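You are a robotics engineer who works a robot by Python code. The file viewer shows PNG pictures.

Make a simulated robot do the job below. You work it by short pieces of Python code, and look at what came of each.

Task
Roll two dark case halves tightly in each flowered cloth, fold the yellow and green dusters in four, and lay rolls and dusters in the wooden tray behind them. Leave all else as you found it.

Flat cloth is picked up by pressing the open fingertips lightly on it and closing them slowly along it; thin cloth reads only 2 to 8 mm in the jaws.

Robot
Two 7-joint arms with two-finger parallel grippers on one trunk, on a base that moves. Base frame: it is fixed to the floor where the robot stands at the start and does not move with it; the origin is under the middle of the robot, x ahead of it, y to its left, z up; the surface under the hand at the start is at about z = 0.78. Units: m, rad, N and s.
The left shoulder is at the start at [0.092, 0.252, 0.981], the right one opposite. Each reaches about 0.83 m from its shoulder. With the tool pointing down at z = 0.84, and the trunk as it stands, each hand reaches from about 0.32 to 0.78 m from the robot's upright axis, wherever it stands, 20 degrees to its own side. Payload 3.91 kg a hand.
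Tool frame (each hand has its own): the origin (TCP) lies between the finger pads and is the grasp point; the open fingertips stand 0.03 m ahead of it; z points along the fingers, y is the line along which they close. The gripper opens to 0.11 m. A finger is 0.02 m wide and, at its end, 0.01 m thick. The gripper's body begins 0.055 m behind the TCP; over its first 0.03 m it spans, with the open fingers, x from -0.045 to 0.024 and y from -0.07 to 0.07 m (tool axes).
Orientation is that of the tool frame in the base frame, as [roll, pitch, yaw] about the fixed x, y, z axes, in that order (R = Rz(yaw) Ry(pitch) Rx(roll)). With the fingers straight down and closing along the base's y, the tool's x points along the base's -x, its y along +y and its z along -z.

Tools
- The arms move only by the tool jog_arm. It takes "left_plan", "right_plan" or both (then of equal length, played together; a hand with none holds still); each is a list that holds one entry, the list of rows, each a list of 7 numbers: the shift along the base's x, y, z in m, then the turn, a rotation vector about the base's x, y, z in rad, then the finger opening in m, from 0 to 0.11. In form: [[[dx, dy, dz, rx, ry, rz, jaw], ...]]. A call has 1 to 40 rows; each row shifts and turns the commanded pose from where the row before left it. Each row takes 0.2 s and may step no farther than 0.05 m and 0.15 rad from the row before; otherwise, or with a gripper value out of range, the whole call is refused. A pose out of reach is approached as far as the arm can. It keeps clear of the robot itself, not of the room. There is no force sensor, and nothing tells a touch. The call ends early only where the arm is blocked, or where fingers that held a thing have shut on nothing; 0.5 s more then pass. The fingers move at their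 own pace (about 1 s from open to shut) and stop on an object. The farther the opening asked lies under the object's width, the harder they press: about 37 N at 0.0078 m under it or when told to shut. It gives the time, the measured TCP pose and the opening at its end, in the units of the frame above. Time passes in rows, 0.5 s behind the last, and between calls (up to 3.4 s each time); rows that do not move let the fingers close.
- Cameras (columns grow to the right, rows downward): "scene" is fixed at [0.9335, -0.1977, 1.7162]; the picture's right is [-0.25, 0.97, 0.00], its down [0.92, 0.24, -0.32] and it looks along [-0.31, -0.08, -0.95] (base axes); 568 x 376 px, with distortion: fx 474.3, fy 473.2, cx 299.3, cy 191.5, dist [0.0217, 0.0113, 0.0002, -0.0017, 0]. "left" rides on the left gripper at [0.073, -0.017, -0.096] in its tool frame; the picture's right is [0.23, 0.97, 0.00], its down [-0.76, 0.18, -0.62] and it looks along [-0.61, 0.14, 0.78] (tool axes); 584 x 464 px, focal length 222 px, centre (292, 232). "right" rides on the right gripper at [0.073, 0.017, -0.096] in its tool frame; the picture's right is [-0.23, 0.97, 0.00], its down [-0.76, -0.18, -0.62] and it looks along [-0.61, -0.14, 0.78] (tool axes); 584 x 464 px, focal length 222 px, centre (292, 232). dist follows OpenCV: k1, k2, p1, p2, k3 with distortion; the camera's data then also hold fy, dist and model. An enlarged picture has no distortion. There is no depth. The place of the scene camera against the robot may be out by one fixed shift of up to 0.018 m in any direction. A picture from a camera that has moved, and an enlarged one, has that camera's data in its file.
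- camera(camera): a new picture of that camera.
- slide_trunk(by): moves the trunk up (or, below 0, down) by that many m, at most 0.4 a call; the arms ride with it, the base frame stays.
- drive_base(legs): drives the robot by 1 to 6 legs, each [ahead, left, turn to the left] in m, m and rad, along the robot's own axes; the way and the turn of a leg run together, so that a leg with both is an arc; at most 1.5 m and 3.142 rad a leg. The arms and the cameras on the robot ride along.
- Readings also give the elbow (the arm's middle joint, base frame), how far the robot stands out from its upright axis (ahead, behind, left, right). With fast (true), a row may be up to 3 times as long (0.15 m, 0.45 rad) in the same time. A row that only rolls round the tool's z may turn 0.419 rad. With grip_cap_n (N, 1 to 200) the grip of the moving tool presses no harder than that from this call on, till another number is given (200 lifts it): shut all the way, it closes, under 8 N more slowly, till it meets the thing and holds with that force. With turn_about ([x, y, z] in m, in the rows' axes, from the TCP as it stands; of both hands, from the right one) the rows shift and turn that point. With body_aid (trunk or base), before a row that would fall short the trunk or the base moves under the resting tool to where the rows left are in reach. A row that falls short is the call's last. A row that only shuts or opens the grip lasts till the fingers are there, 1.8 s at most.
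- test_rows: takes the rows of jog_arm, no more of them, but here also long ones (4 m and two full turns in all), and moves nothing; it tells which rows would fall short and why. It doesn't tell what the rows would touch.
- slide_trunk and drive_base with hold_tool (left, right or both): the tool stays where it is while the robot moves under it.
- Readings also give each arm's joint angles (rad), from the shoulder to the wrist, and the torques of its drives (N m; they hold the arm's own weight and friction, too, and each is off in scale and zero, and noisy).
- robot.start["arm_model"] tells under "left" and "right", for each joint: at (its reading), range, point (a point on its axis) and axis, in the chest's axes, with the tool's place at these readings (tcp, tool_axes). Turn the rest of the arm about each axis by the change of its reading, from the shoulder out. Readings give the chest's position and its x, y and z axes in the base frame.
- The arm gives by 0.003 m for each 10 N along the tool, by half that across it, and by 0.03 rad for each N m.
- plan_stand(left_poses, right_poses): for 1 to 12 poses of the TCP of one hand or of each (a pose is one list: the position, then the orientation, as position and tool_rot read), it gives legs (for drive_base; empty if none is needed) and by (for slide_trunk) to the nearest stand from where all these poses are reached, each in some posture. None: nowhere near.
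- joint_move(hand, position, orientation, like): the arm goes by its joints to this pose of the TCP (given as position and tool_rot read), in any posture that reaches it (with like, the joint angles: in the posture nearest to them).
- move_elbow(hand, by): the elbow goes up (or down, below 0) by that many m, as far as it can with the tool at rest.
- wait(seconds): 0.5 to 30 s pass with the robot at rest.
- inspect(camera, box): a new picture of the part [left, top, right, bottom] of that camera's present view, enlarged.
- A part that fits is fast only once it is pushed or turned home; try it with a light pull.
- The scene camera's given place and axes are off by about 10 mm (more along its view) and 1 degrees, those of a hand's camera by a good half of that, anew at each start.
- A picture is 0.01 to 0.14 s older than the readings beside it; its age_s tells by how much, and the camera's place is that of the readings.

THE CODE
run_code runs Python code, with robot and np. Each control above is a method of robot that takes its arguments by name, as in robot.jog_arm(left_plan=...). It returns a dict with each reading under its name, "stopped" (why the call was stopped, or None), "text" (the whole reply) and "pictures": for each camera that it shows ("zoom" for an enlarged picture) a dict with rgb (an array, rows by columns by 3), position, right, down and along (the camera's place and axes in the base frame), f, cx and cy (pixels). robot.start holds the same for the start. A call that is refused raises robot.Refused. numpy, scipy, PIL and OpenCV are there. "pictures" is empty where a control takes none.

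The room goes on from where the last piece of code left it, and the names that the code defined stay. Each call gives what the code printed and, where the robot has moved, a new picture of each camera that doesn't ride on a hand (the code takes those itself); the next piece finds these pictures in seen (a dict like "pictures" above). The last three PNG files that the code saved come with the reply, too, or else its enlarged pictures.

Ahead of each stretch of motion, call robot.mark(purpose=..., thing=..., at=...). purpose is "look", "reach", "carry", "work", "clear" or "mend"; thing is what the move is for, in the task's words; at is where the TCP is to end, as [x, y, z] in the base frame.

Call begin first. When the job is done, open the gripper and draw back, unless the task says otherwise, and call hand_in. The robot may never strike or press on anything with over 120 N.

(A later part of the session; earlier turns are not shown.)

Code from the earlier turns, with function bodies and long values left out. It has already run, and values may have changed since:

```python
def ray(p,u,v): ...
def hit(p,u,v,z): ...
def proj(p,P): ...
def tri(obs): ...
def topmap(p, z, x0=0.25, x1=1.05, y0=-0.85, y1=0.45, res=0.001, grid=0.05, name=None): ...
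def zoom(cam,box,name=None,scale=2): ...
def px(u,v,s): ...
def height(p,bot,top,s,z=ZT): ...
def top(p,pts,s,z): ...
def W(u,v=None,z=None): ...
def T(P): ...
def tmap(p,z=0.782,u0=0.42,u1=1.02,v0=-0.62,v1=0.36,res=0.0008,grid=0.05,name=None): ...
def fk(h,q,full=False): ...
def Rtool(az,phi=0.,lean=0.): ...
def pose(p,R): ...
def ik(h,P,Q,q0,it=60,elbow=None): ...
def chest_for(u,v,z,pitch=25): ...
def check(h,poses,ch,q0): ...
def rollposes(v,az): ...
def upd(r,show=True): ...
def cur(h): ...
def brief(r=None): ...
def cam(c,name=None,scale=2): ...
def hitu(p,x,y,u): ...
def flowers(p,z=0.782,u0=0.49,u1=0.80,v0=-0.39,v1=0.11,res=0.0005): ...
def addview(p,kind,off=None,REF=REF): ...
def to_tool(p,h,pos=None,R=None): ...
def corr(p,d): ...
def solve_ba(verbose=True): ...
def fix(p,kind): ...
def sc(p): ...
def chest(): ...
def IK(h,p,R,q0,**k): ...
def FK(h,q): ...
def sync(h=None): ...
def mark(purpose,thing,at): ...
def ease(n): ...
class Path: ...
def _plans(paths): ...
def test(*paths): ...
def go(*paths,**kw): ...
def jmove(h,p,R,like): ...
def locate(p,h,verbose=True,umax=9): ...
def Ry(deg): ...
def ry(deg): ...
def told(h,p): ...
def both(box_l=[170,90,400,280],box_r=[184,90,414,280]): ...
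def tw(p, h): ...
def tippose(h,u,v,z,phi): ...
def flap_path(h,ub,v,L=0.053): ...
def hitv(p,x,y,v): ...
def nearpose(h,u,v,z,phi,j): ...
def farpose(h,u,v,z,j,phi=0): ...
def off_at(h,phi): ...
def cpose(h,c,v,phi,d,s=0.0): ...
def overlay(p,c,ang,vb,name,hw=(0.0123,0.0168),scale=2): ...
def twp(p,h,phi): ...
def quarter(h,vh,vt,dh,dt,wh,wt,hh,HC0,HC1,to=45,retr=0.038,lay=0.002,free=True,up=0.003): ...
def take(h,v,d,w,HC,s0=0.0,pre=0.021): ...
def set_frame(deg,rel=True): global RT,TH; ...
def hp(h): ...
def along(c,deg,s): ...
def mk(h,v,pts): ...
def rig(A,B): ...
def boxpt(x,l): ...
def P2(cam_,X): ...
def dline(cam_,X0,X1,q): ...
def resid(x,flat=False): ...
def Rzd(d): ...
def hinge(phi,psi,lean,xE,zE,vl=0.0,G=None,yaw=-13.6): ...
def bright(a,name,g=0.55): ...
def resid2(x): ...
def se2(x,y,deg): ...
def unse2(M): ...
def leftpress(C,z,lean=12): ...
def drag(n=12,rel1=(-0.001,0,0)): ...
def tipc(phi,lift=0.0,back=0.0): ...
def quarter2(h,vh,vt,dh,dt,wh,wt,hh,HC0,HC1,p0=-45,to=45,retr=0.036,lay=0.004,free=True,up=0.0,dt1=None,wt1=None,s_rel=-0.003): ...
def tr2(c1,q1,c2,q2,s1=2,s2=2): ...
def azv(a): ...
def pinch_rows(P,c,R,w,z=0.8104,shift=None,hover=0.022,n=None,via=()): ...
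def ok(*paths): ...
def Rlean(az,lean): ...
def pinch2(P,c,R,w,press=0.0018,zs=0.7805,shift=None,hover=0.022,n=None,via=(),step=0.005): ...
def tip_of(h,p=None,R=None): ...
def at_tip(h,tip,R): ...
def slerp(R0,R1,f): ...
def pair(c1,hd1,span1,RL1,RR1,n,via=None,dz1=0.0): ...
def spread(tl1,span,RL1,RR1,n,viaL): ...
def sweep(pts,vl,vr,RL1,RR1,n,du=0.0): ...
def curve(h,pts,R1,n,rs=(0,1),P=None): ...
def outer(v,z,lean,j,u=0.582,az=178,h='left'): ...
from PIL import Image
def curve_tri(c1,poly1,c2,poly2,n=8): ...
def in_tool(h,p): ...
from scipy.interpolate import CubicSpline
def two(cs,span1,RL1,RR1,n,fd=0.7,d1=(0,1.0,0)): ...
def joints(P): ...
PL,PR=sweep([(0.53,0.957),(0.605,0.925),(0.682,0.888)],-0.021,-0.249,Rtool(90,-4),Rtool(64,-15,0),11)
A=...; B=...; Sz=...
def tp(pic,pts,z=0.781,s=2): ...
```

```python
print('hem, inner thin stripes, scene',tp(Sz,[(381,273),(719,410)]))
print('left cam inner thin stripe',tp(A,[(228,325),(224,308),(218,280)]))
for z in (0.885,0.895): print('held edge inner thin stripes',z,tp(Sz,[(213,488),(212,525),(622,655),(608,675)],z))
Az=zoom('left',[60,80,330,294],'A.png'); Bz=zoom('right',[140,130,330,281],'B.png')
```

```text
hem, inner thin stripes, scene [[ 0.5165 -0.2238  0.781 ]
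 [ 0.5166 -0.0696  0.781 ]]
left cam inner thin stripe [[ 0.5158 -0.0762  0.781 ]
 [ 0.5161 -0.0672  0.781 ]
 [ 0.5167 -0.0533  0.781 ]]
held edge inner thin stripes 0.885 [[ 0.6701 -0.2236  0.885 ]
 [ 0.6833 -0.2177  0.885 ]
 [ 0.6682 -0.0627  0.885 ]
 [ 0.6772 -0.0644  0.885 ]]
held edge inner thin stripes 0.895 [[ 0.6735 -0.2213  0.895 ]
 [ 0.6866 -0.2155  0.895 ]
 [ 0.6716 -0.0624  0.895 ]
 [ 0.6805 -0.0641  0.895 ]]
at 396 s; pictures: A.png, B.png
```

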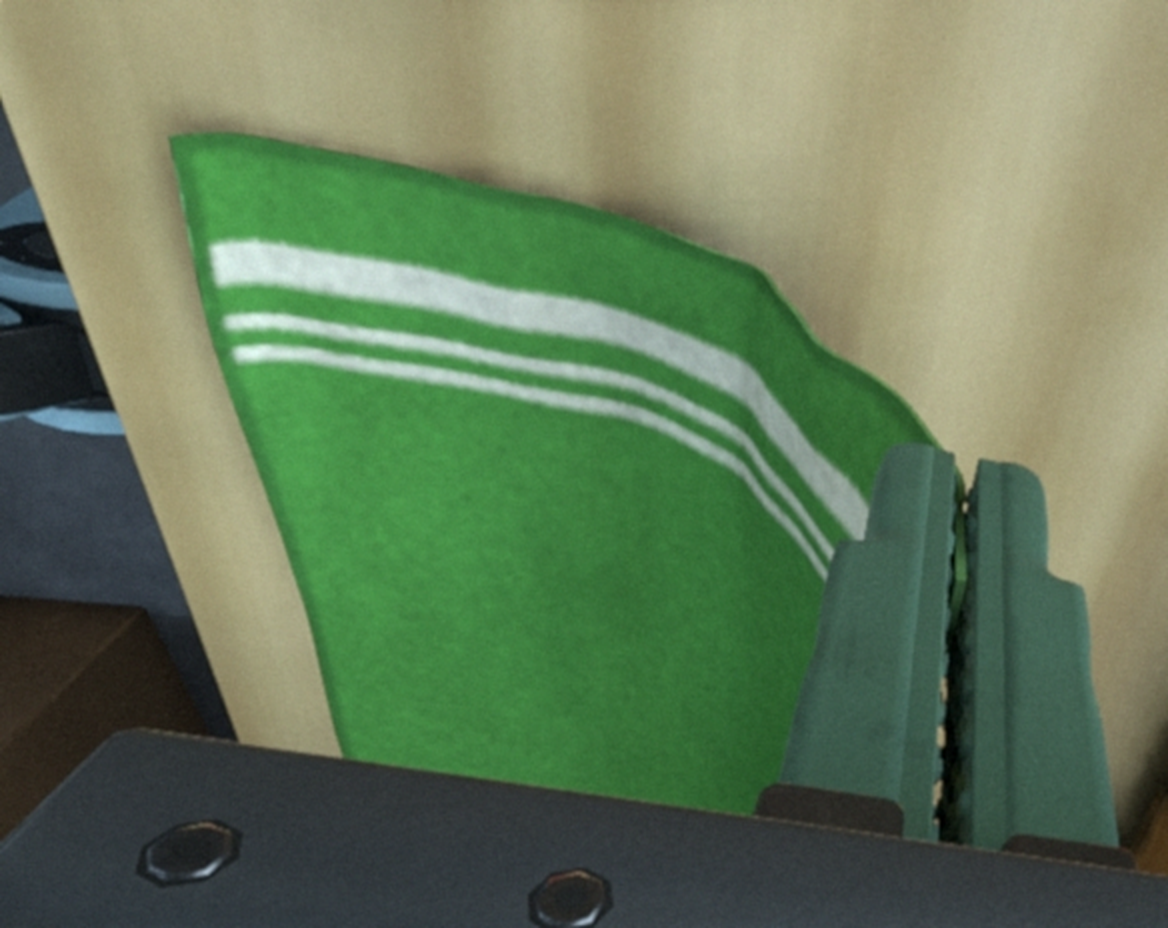

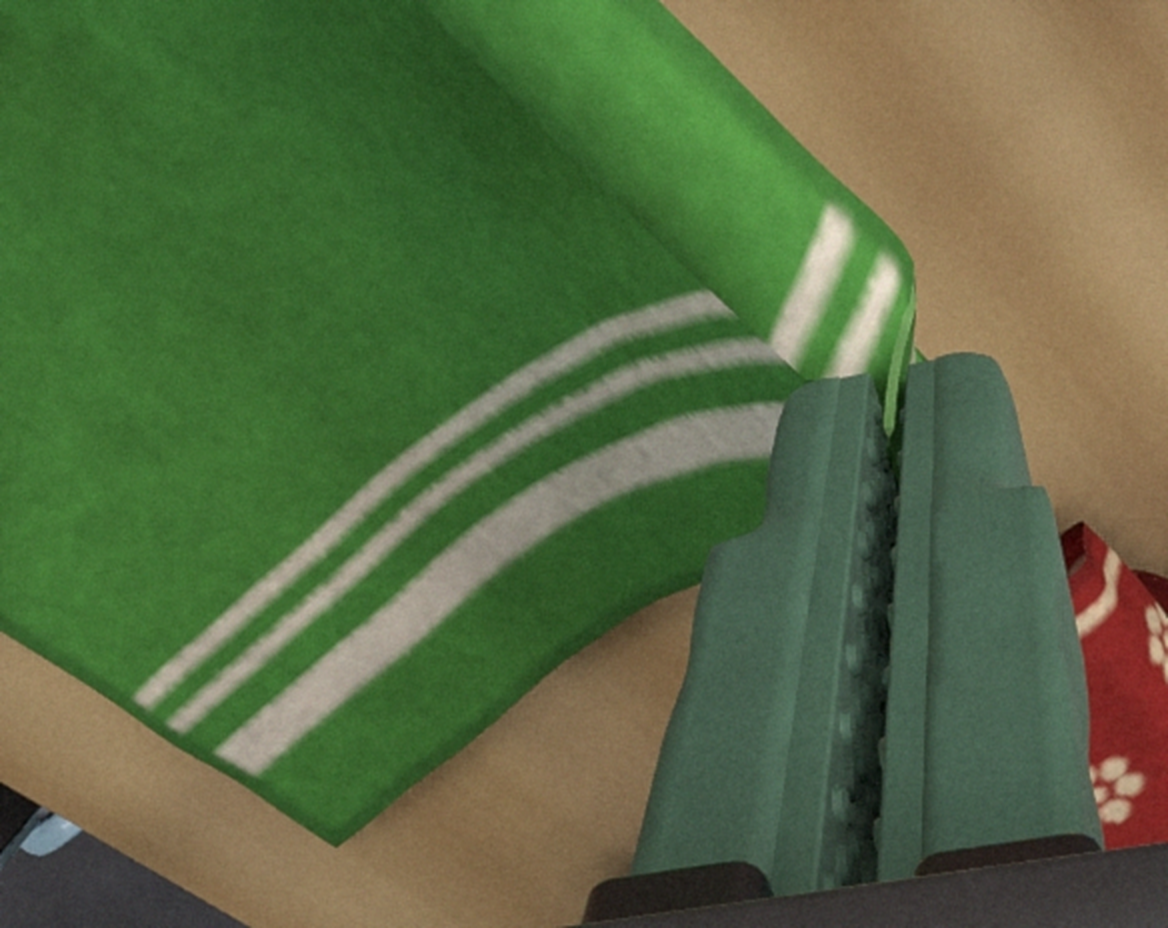

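```python
def sweep2(pts,vl,vr,dul,dur,fL,fR,n):
    out=[]
    for h,v1,du,f in (('left',vl,dul,fL),('right',vr,dur,fR)):
        t0=tip_of(h); q=np.array([[t0[0],t0[2]]]+list(pts),float); t=np.r_[0,np.cumsum(np.linalg.norm(np.diff(q,axis=0),axis=1))]
        sp=CubicSpline(t/t[-1],q,bc_type='natural'); P=Path(h)
        for k in range(1,n+1):
            x=k/n; s=0.6*(0.5-0.5*np.cos(np.pi*x))+0.4*x; u,z=sp(s)
            P.add(*at_tip(h,(u+du*s,t0[1]+(v1-t0[1])*min(1,s*1.6),z),f(s)))
        out.append(P)
    return out
for az1 in (112,104,96,88):
    PL,PR=sweep2([(0.640,0.884),(0.597,0.861),(0.562,0.829),(0.539,0.797)],-0.032,-0.248,0.0,-0.002,lambda s:Rtool(90,-4-31*s),lambda s:Rtool(64+(az1-64)*s**1.2,-15-20*min(1,s*1.5)),12)
    o=ok(PL,PR); print(az1,o,[j[0][6] for j in joints(PR)])
    if o: break
print(joints(PL)[-1],joints(PR)[-1])
```

```text
112 True [np.float64(-2.77), np.float64(-2.73), np.float64(-2.69), np.float64(-2.64), np.float64(-2.6), np.float64(-2.56), np.float64(-2.53), np.float64(-2.53), np.float64(-2.55), np.float64(-2.58), np.float64(-2.6), np.float64(-2.62)]
(array([ 1.03,  0.6 , -1.48,  2.32,  0.09, -1.73, -0.06]), 0.0, 0.19) (array([ 1.96,  0.2 , -2.42,  2.33,  0.47, -1.45, -2.62]), 0.0, 0.14)
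at 396 s; pictures: scene
```

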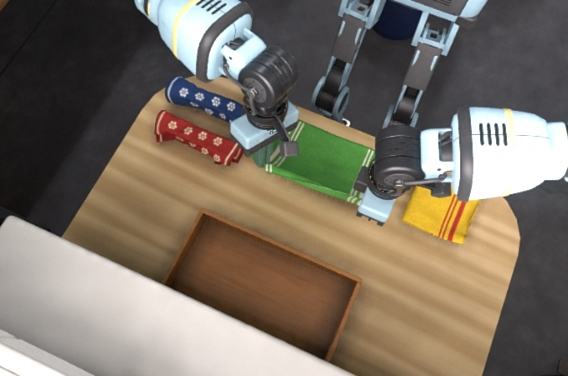

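```python
PL.hold(1);PR.hold(1)
if ok(PL,PR):
    mark('work','green duster',PL.p); go(PL,PR)
    Sz=zoom('scene',[250,95,410,201],'Sz.png'); A=zoom('left',[150,80,420,294],'A.png'); B=zoom('right',[150,80,420,294],'B.png')
```

```text
t 399.2 stopped None
  left [ 0.5238 -0.0341  0.822 ] z [ 0.57  0.   -0.82] x [0. 1. 0.] jaw 0.002 q [ 1.73  0.43 -2.18  2.32  0.39 -1.57  0.6 ]
  right [ 0.5153 -0.2436  0.8204] z [ 0.57  0.   -0.82] x [-0.31  0.93 -0.21] jaw 0.0027 q [ 1.72  0.41 -2.18  2.33  0.38 -1.59 -2.92]
at 399 s; pictures: scene, Sz.png, A.png, B.png
```

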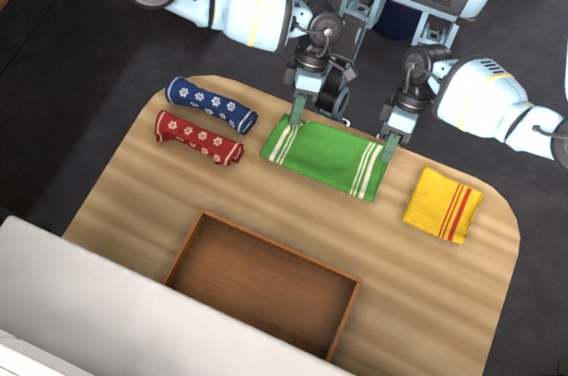

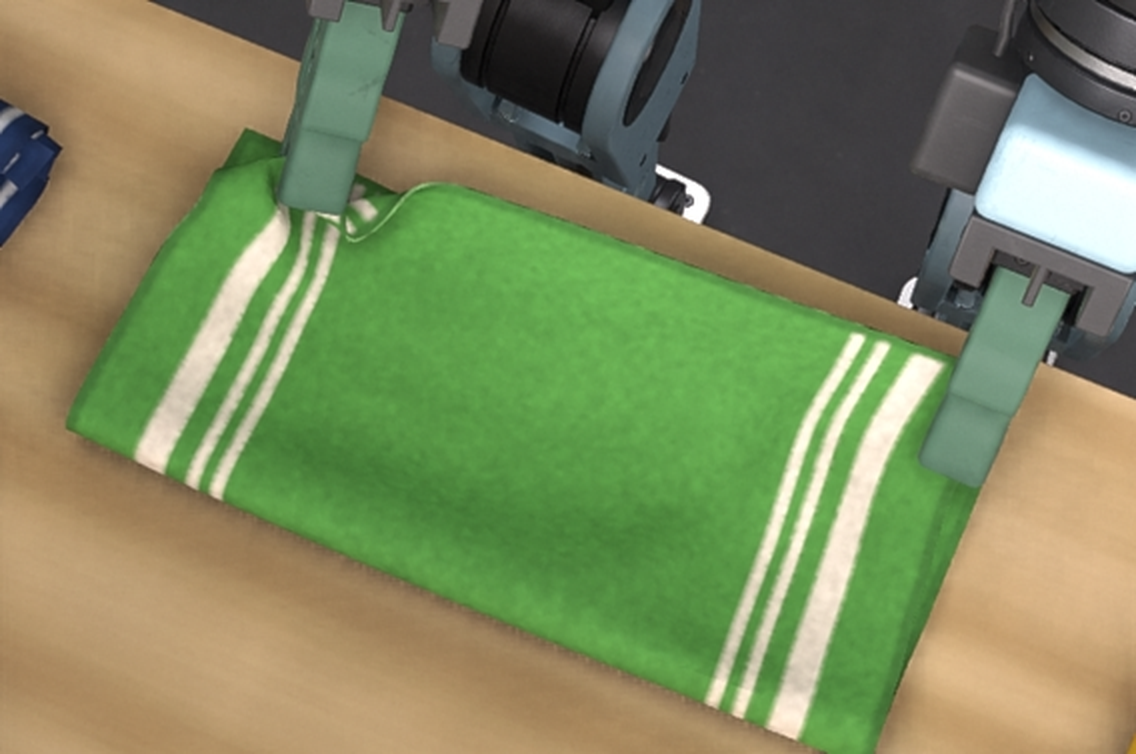

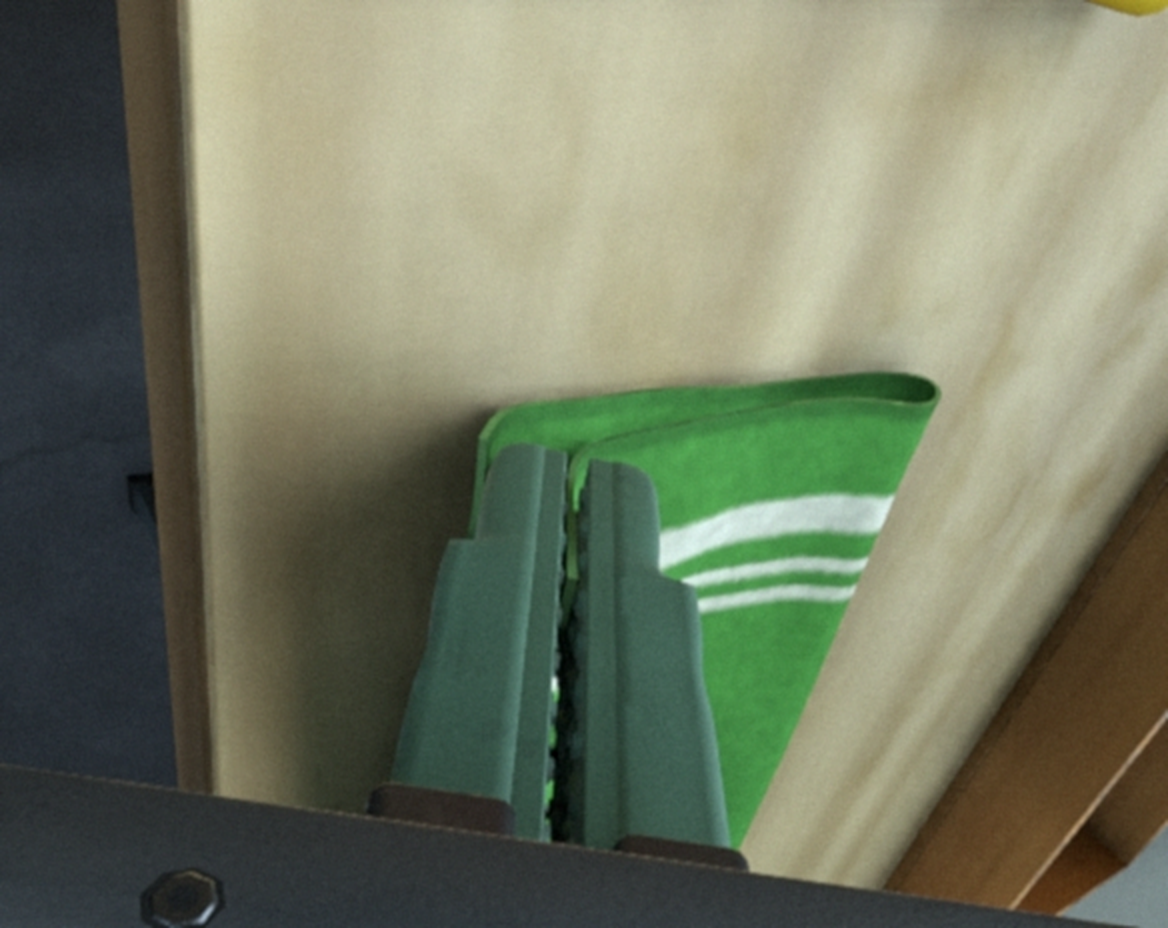

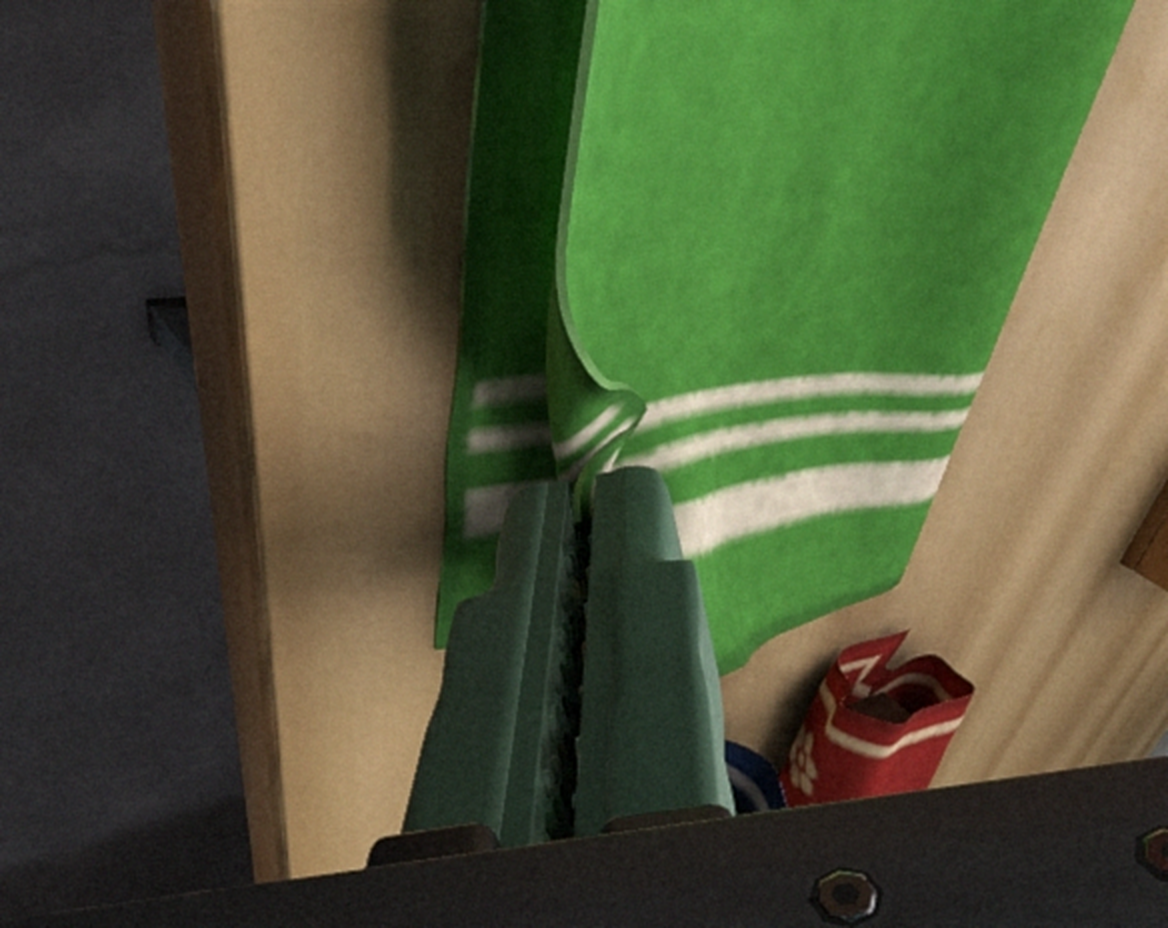

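```python
PL,PR=Path('left'),Path('right')
for P,h,w,az in ((PL,'left',0.016,90),(PR,'right',0.021,112)):
    t0=tip_of(h); P.jaw(w); P.hold(1)
    for du,dz,ph in ((-0.008,0.001,-35),(-0.020,0.005,-35),(-0.031,0.015,-30),(-0.034,0.034,-23),(-0.030,0.055,-16)):
        P.add(*at_tip(h,t0+[du,0,dz],Rtool(az-(0 if h=='left' else (35+ph)*0.8),ph)))
if ok(PL,PR):
    mark('clear','green duster',PL.p); go(PL,PR)
    Sz=zoom('scene',[250,100,410,206],'Sz.png'); A=zoom('left',[150,80,420,294],'A.png'); B=zoom('right',[150,80,420,294],'B.png')
```

```text
step too long right 0.023439135095373598 0.1564198475589632
at 399 s; pictures: none, as the robot has not moved
```

```python
PL,PR=Path('left'),Path('right')
for P,h,w,az in ((PL,'left',0.016,90),(PR,'right',0.021,112)):
    t0=tip_of(h); P.jaw(w); P.hold(1)
    for du,dz,ph in ((-0.008,0.001,-35),(-0.020,0.005,-35),(-0.031,0.015,-30),(-0.034,0.034,-24),(-0.030,0.055,-18)):
        P.add(*at_tip(h,t0+[du,0,dz],Rtool(az-(0 if h=='left' else (35+ph)*0.9),ph)))
if ok(PL,PR):
    mark('clear','green duster',PL.p); go(PL,PR)
    Sz=zoom('scene',[250,100,410,206],'Sz.png'); A=zoom('left',[150,80,420,294],'A.png'); B=zoom('right',[150,80,420,294],'B.png')
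```

```text
dev right [-0.0013  0.0013  0.0001] 0.004
t 401.5 stopped None
  left [ 0.5027 -0.0341  0.881 ] z [ 0.31  0.   -0.95] x [0. 1. 0.] jaw 0.016 q [ 1.87  0.51 -1.98  2.41  0.89 -1.47  0.44]
  right [ 0.493  -0.2431  0.8794] z [ 0.31  0.   -0.95] x [-0.11  0.99 -0.03] jaw 0.0207 q [ 1.83  0.5  -1.95  2.42  0.87 -1.51 -2.81]
at 401 s; pictures: scene, Sz.png, A.png, B.png
```

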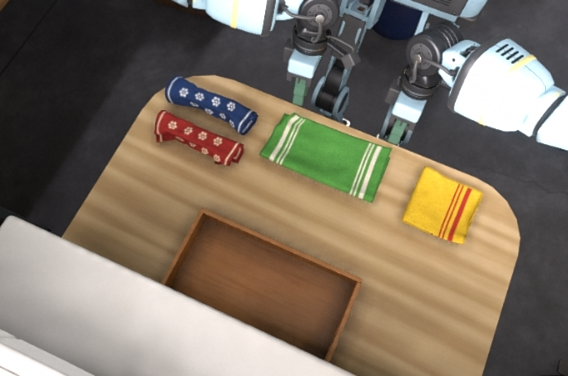

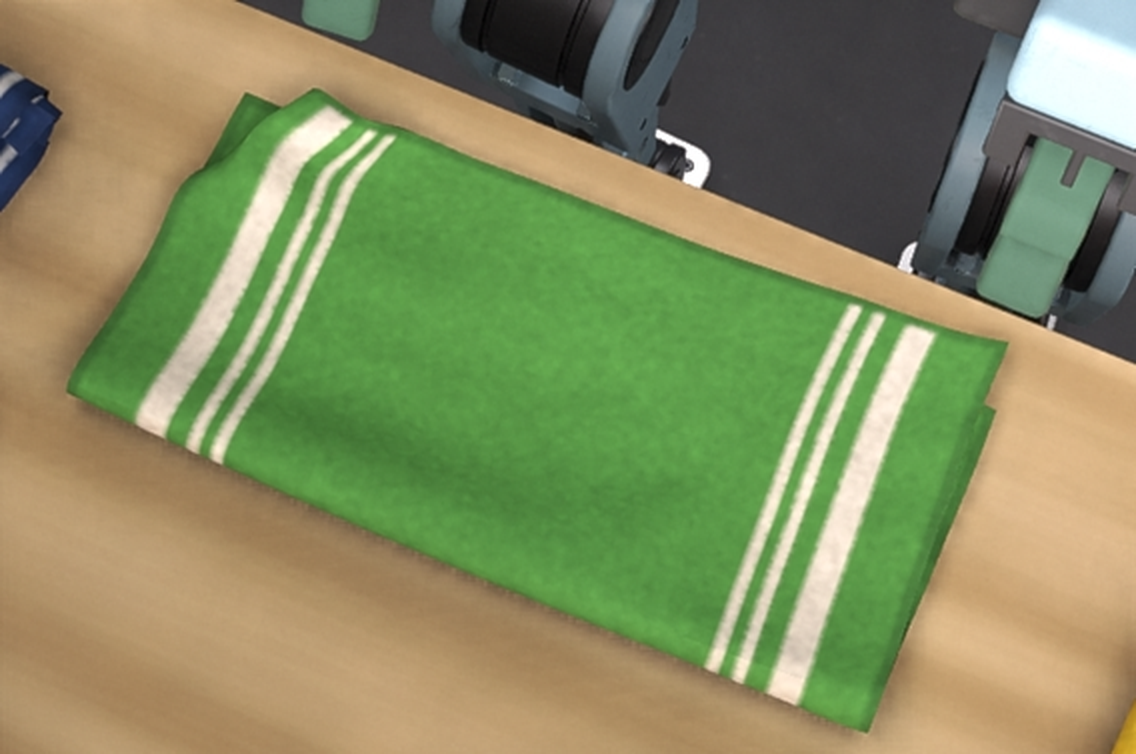

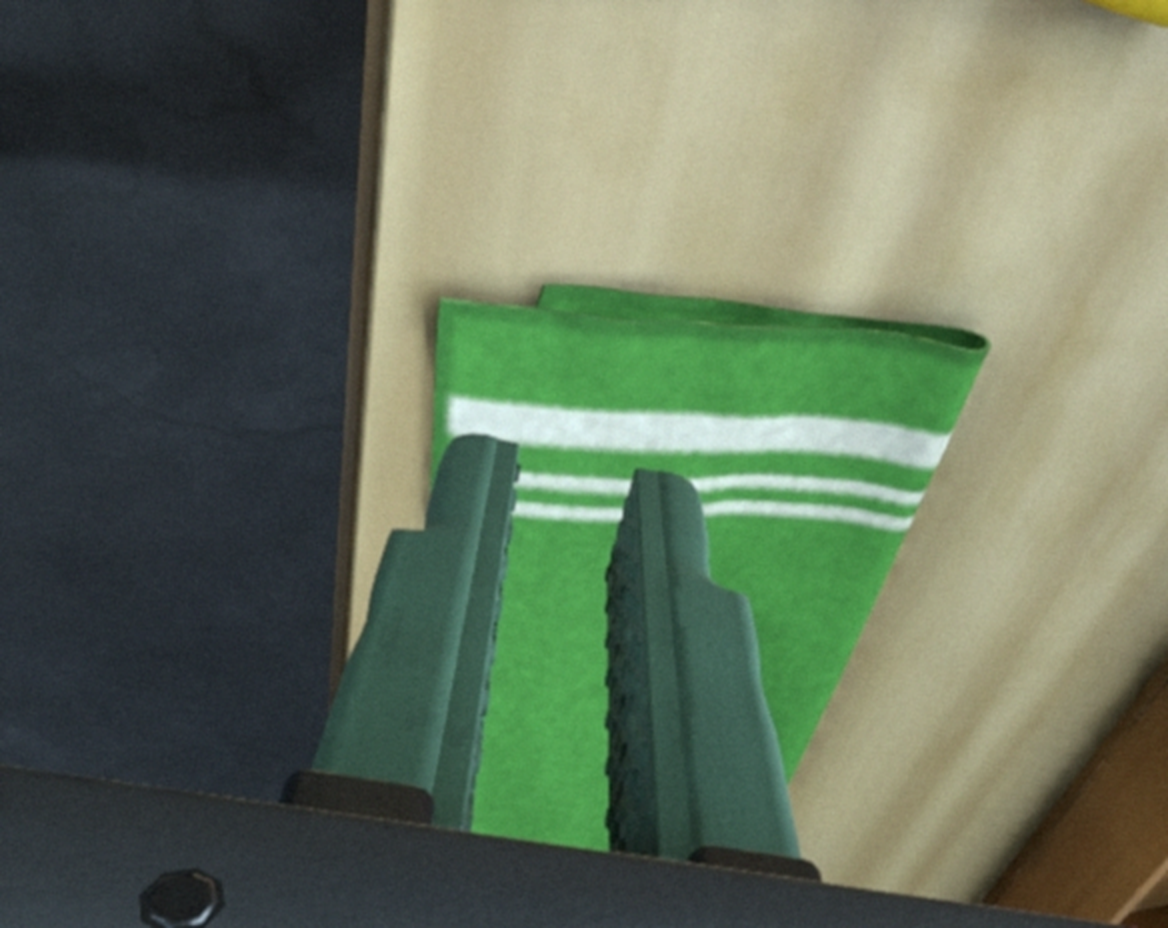

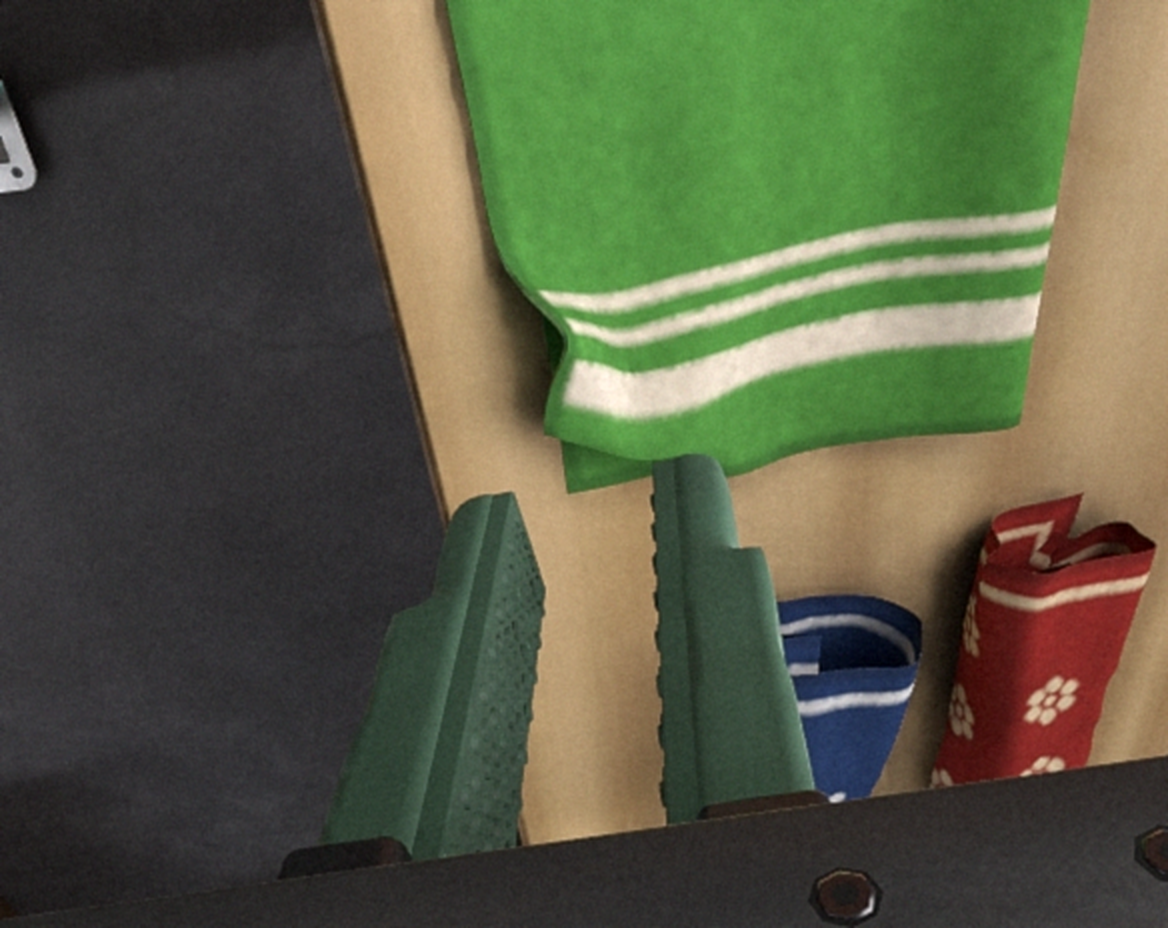

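```python
print('scene: botR,topR,farR,farL,botL,topL,midnear,midfar,midL,midR')
print(tp(Sz,[(246,92),(316,88),(67,391),(869,732),(996,408),(1007,342),(620,220),(460,570),(935,565),(150,250)],0.784))
print('left cam: topL,botL,farL,mid top,mid bot',tp(A,[(441,298),(545,285),(989,343),(730,325),(730,302)],0.783))
print('right cam: botR,topR,farR,mid',tp(B,[(567,493),(546,433),(1021,426),(820,450)],0.783))
C=zoom('right',[250,150,400,269],'C.png'); D=zoom('scene',[255,105,315,165],'D.png')
```

```text
scene: botR,topR,farR,farL,botL,topL,midnear,midfar,midL,midR
[[ 0.5128 -0.2715  0.784 ]
 [ 0.5026 -0.2523  0.784 ]
 [ 0.6261 -0.2784  0.784 ]
 [ 0.6272 -0.0194  0.784 ]
 [ 0.5167 -0.0219  0.784 ]
 [ 0.4951 -0.0265  0.784 ]
 [ 0.5056 -0.1488  0.784 ]
 [ 0.6301 -0.1478  0.784 ]
 [ 0.5711 -0.0205  0.784 ]
 [ 0.5737 -0.2756  0.784 ]]
left cam: topL,botL,farL,mid top,mid bot [[ 0.4971 -0.0272  0.783 ]
 [ 0.5172 -0.0223  0.783 ]
 [ 0.6296 -0.0226  0.783 ]
 [ 0.5597 -0.0257  0.783 ]
 [ 0.5581 -0.0209  0.783 ]]
right cam: botR,topR,farR,mid [[ 0.509  -0.272   0.783 ]
 [ 0.5065 -0.2567  0.783 ]
 [ 0.629  -0.2855  0.783 ]
 [ 0.5721 -0.2776  0.783 ]]
at 401 s; pictures: C.png, D.png
```

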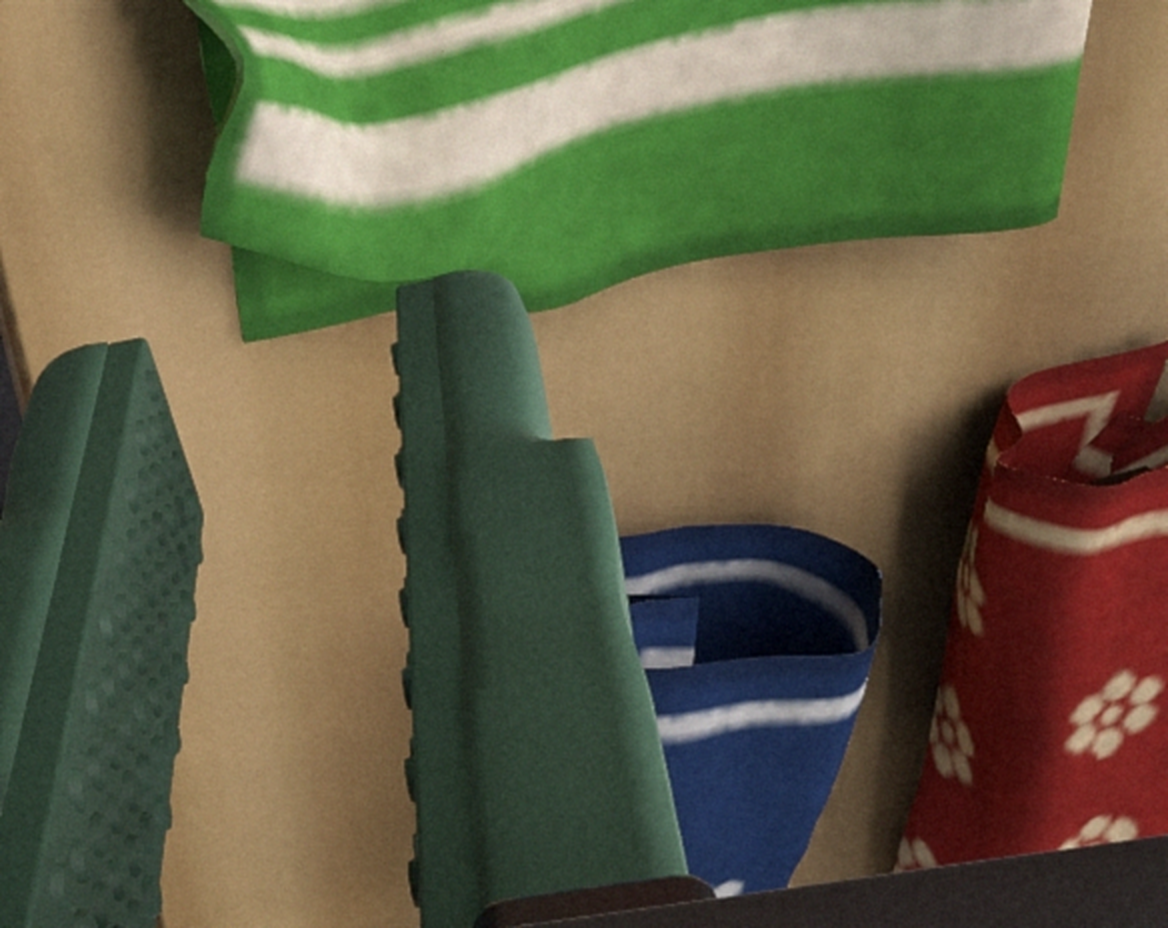

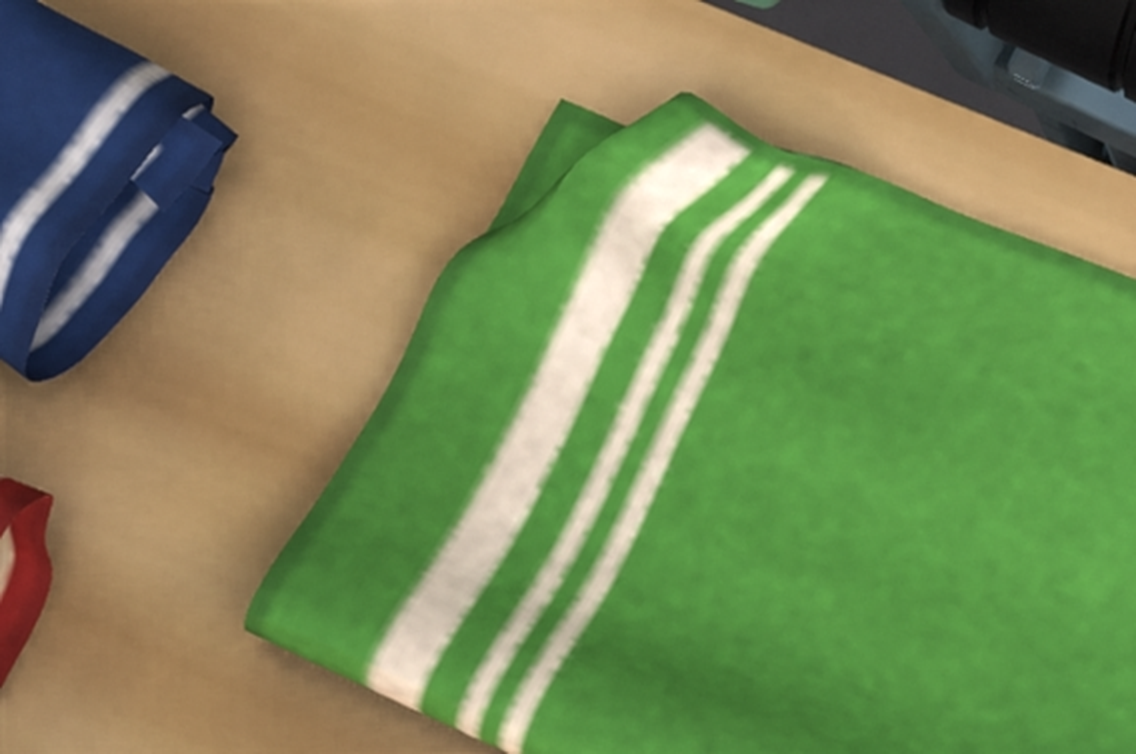

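```python
RL=Rtool(175.5,0)
for sh in ((0,0.006,0),(0,0.006)):
    try:
        PL=Path('left'); pinch2(PL,(0.568,-0.263),RL,0.033,0.0022,0.7815,np.array(sh),0.022,14,[told('left',(0.55,-0.13,0.90))]); print('shift form',sh); break
    except Exception as e: print(sh,repr(e))
for p in PL.pts: print(np.round(tip_of('left',p[0],p[1]),4),round(p[2],4))
PR=Path('right'); PR.to(*at_tip('right',(0.54,-0.47,0.96),Rtool(15,0)),j=0.045,n=14,via=[told('right',(0.51,-0.37,0.95))])
for p in PR.pts[::2]: print(np.round(tip_of('right',p[0],p[1]),4),round(p[2],4))
print(ok(PL,PR))
```

```text
shift form (0, 0.006, 0)
[ 0.5132 -0.0406  0.8535] 0.0167
[ 0.5186 -0.0526  0.8549] 0.0176
[ 0.5248 -0.0675  0.8558] 0.0187
[ 0.5313 -0.0848  0.8557] 0.02
[ 0.5377 -0.1041  0.8543] 0.0215
[ 0.5438 -0.1248  0.8513] 0.023
[ 0.5493 -0.1461  0.8469] 0.0245
[ 0.554  -0.1675  0.8412] 0.026
[ 0.558  -0.1883  0.8345] 0.0275
[ 0.5612 -0.2079  0.8274] 0.029
[ 0.5637 -0.2257  0.8202] 0.0303
[ 0.5656 -0.2411  0.8135] 0.0314
[ 0.5671 -0.2538  0.8077] 0.0323
[ 0.568  -0.263   0.8033] 0.033
[ 0.568  -0.263   0.7969] 0.033
[ 0.568  -0.263   0.7877] 0.033
[ 0.568  -0.263   0.7813] 0.033
[ 0.568  -0.263   0.7813] 0.033
[ 0.568  -0.2615  0.7813] 0.028
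[ 0.568  -0.26    0.7813] 0.023
[ 0.568  -0.2585  0.7813] 0.018
[ 0.568  -0.257   0.7813] 0.013
[ 0.568  -0.257   0.7813] 0.0
[ 0.568  -0.257   0.7813] 0.0
[ 0.5076 -0.257   0.8569] 0.022
[ 0.5097 -0.2842  0.8713] 0.0249
[ 0.513  -0.3199  0.8899] 0.0287
[ 0.5179 -0.3598  0.9099] 0.033
[ 0.5242 -0.3995  0.9289] 0.0373
[ 0.5313 -0.4346  0.9449] 0.0411
[ 0.5377 -0.4612  0.9563] 0.044
True
at 401 s; pictures: scene
```

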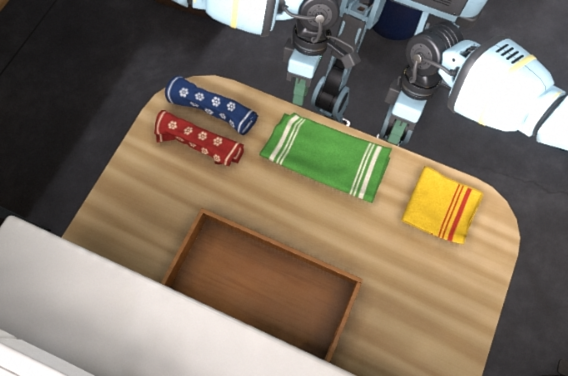

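```python
PL.pts=PL.pts[:14]; PL.p,PL.R,PL.j=PL.pts[-1][0].copy(),PL.pts[-1][1].copy(),PL.pts[-1][2]
if ok(PL,PR):
    mark('reach','green duster',PL.p); go(PL,PR)
    A=zoom('left',[170,90,410,281],'A.png')
```

```text
t 406.3 stopped None
  left [ 0.5707 -0.265   0.8335] z [-0.  0. -1.] x [-1.    0.08  0.  ] jaw 0.0318 q [ 1.55 -0.13 -1.6   1.38  1.18 -1.52  1.44]
  right [ 0.5354 -0.4656  0.9883] z [-0.  0. -1.] x [ 0.97  0.26 -0.  ] jaw 0.0456 q [ 2.    1.31 -1.62  2.3   1.57 -1.56 -2.42]
at 406 s; pictures: scene, A.png
```

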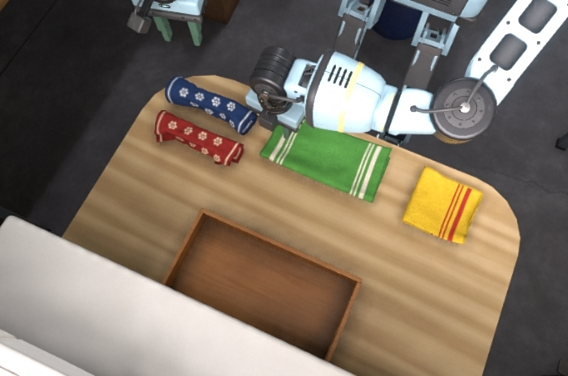

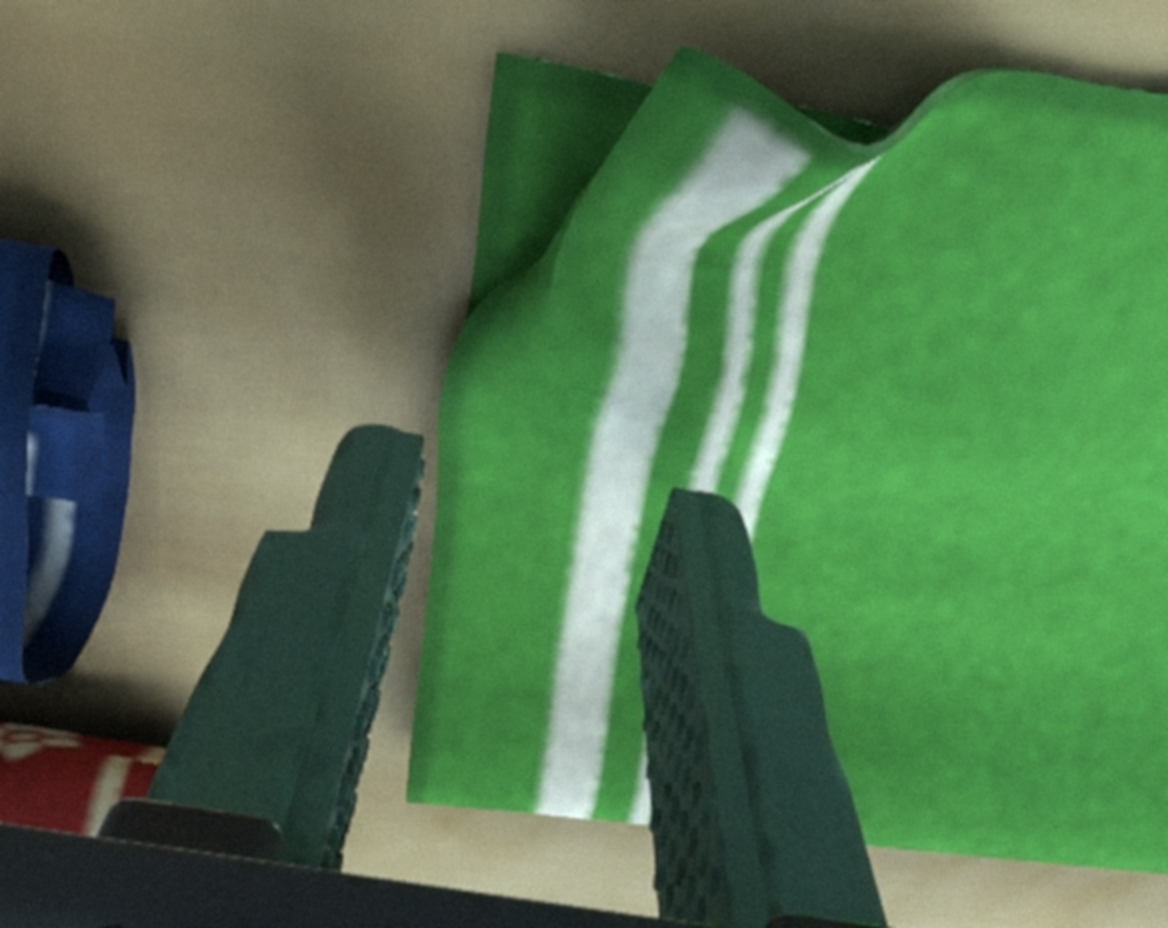

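```python
print(tp(A,[(497,54),(475,290),(441,400),(438,450),(433,530),(408,802)],0.783))
print('finger tips',tp(A,[(424,436),(671,490)],0.8035))
```

```text
[[ 0.5187 -0.2837  0.783 ]
 [ 0.5466 -0.284   0.783 ]
 [ 0.5628 -0.2875  0.783 ]
 [ 0.5706 -0.2875  0.783 ]
 [ 0.5842 -0.2875  0.783 ]
 [ 0.6438 -0.2888  0.783 ]]
finger tips [[ 0.5587 -0.2877  0.8035]
 [ 0.5615 -0.2556  0.8035]]
at 406 s; pictures: none, as the robot has not moved
```

```python
PL=Path('left'); pinch2(PL,(0.571,-0.266),RL,0.034,0.0022,0.7815,np.array((0,0.006,0)),0.018,1)
PL.hold(1)
if ok(PL):
    mark('reach','green duster',PL.p); go(PL,grip_cap_n=14)
    A=zoom('left',[170,90,410,281],'A.png')
```

```text
dev left [ 0.0006 -0.0007  0.0031] 0.009
t 410.1 stopped None
  left [ 0.5739 -0.2618  0.815 ] z [ 0.    0.01 -1.  ] x [-1.    0.08 -0.  ] jaw 0.0027 q [ 1.52 -0.13 -1.62  1.34  1.15 -1.49  1.42]
  right [ 0.5351 -0.4655  0.9887] z [-0.  0. -1.] x [ 0.97  0.26 -0.  ] jaw 0.0456 q [ 2.    1.31 -1.62  2.3   1.57 -1.56 -2.42]
at 410 s; pictures: scene, A.png
```

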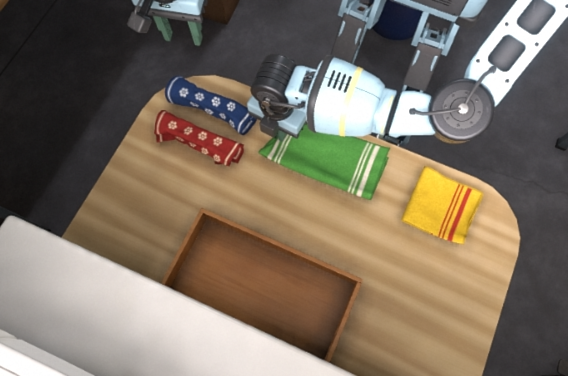

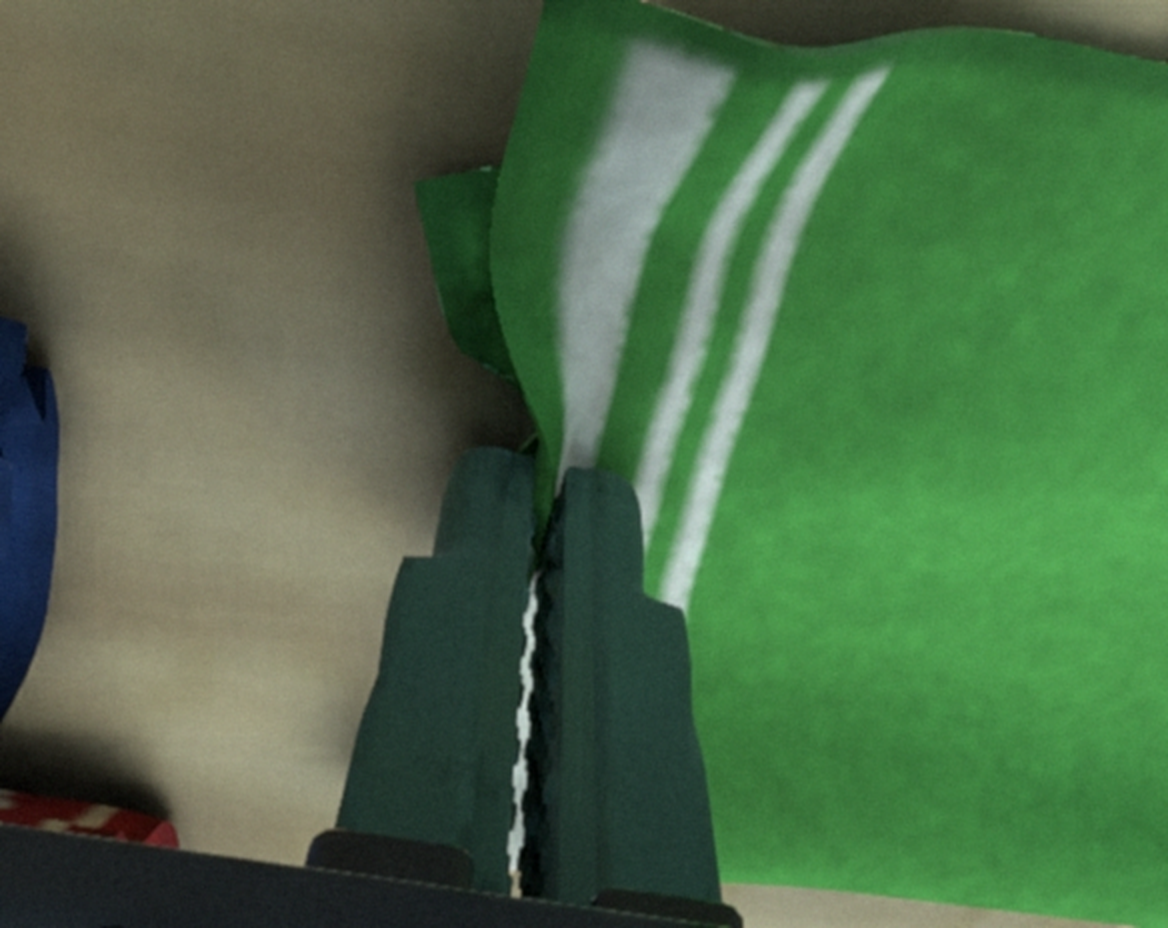

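```python
PL=Path('left'); t0=tip_of('left')
PL.add(*at_tip('left',t0+[0,0.001,0.008],RL)); PL.add(*at_tip('left',t0+[0,0.004,0.019],RL)); PL.add(*at_tip('left',t0+[0,0.008,0.028],RL))
if ok(PL):
    mark('work','green duster',PL.p); go(PL)
    A=zoom('left',[170,90,410,281],'A.png'); B=cam('right'); Image.fromarray(B['rgb']).resize((1168,928),Image.LANCZOS).save('/tmp/B.png'); Sz=zoom('scene',[235,110,335,176],'Sz.png')
```

```text
dev left [ 0.0009 -0.0014 -0.0002] 0.007
t 411.2 stopped None
  left [ 0.5742 -0.2545  0.8397] z [ 0.    0.01 -1.  ] x [-1.    0.08 -0.  ] jaw 0.0025 q [ 1.58 -0.1  -1.6   1.42  1.19 -1.53  1.46]
  right [ 0.5353 -0.4657  0.9886] z [-0.  0. -1.] x [ 0.97  0.26 -0.  ] jaw 0.0456 q [ 2.    1.31 -1.62  2.31  1.58 -1.56 -2.42]
at 411 s; pictures: scene, A.png, B.png, Sz.png
```

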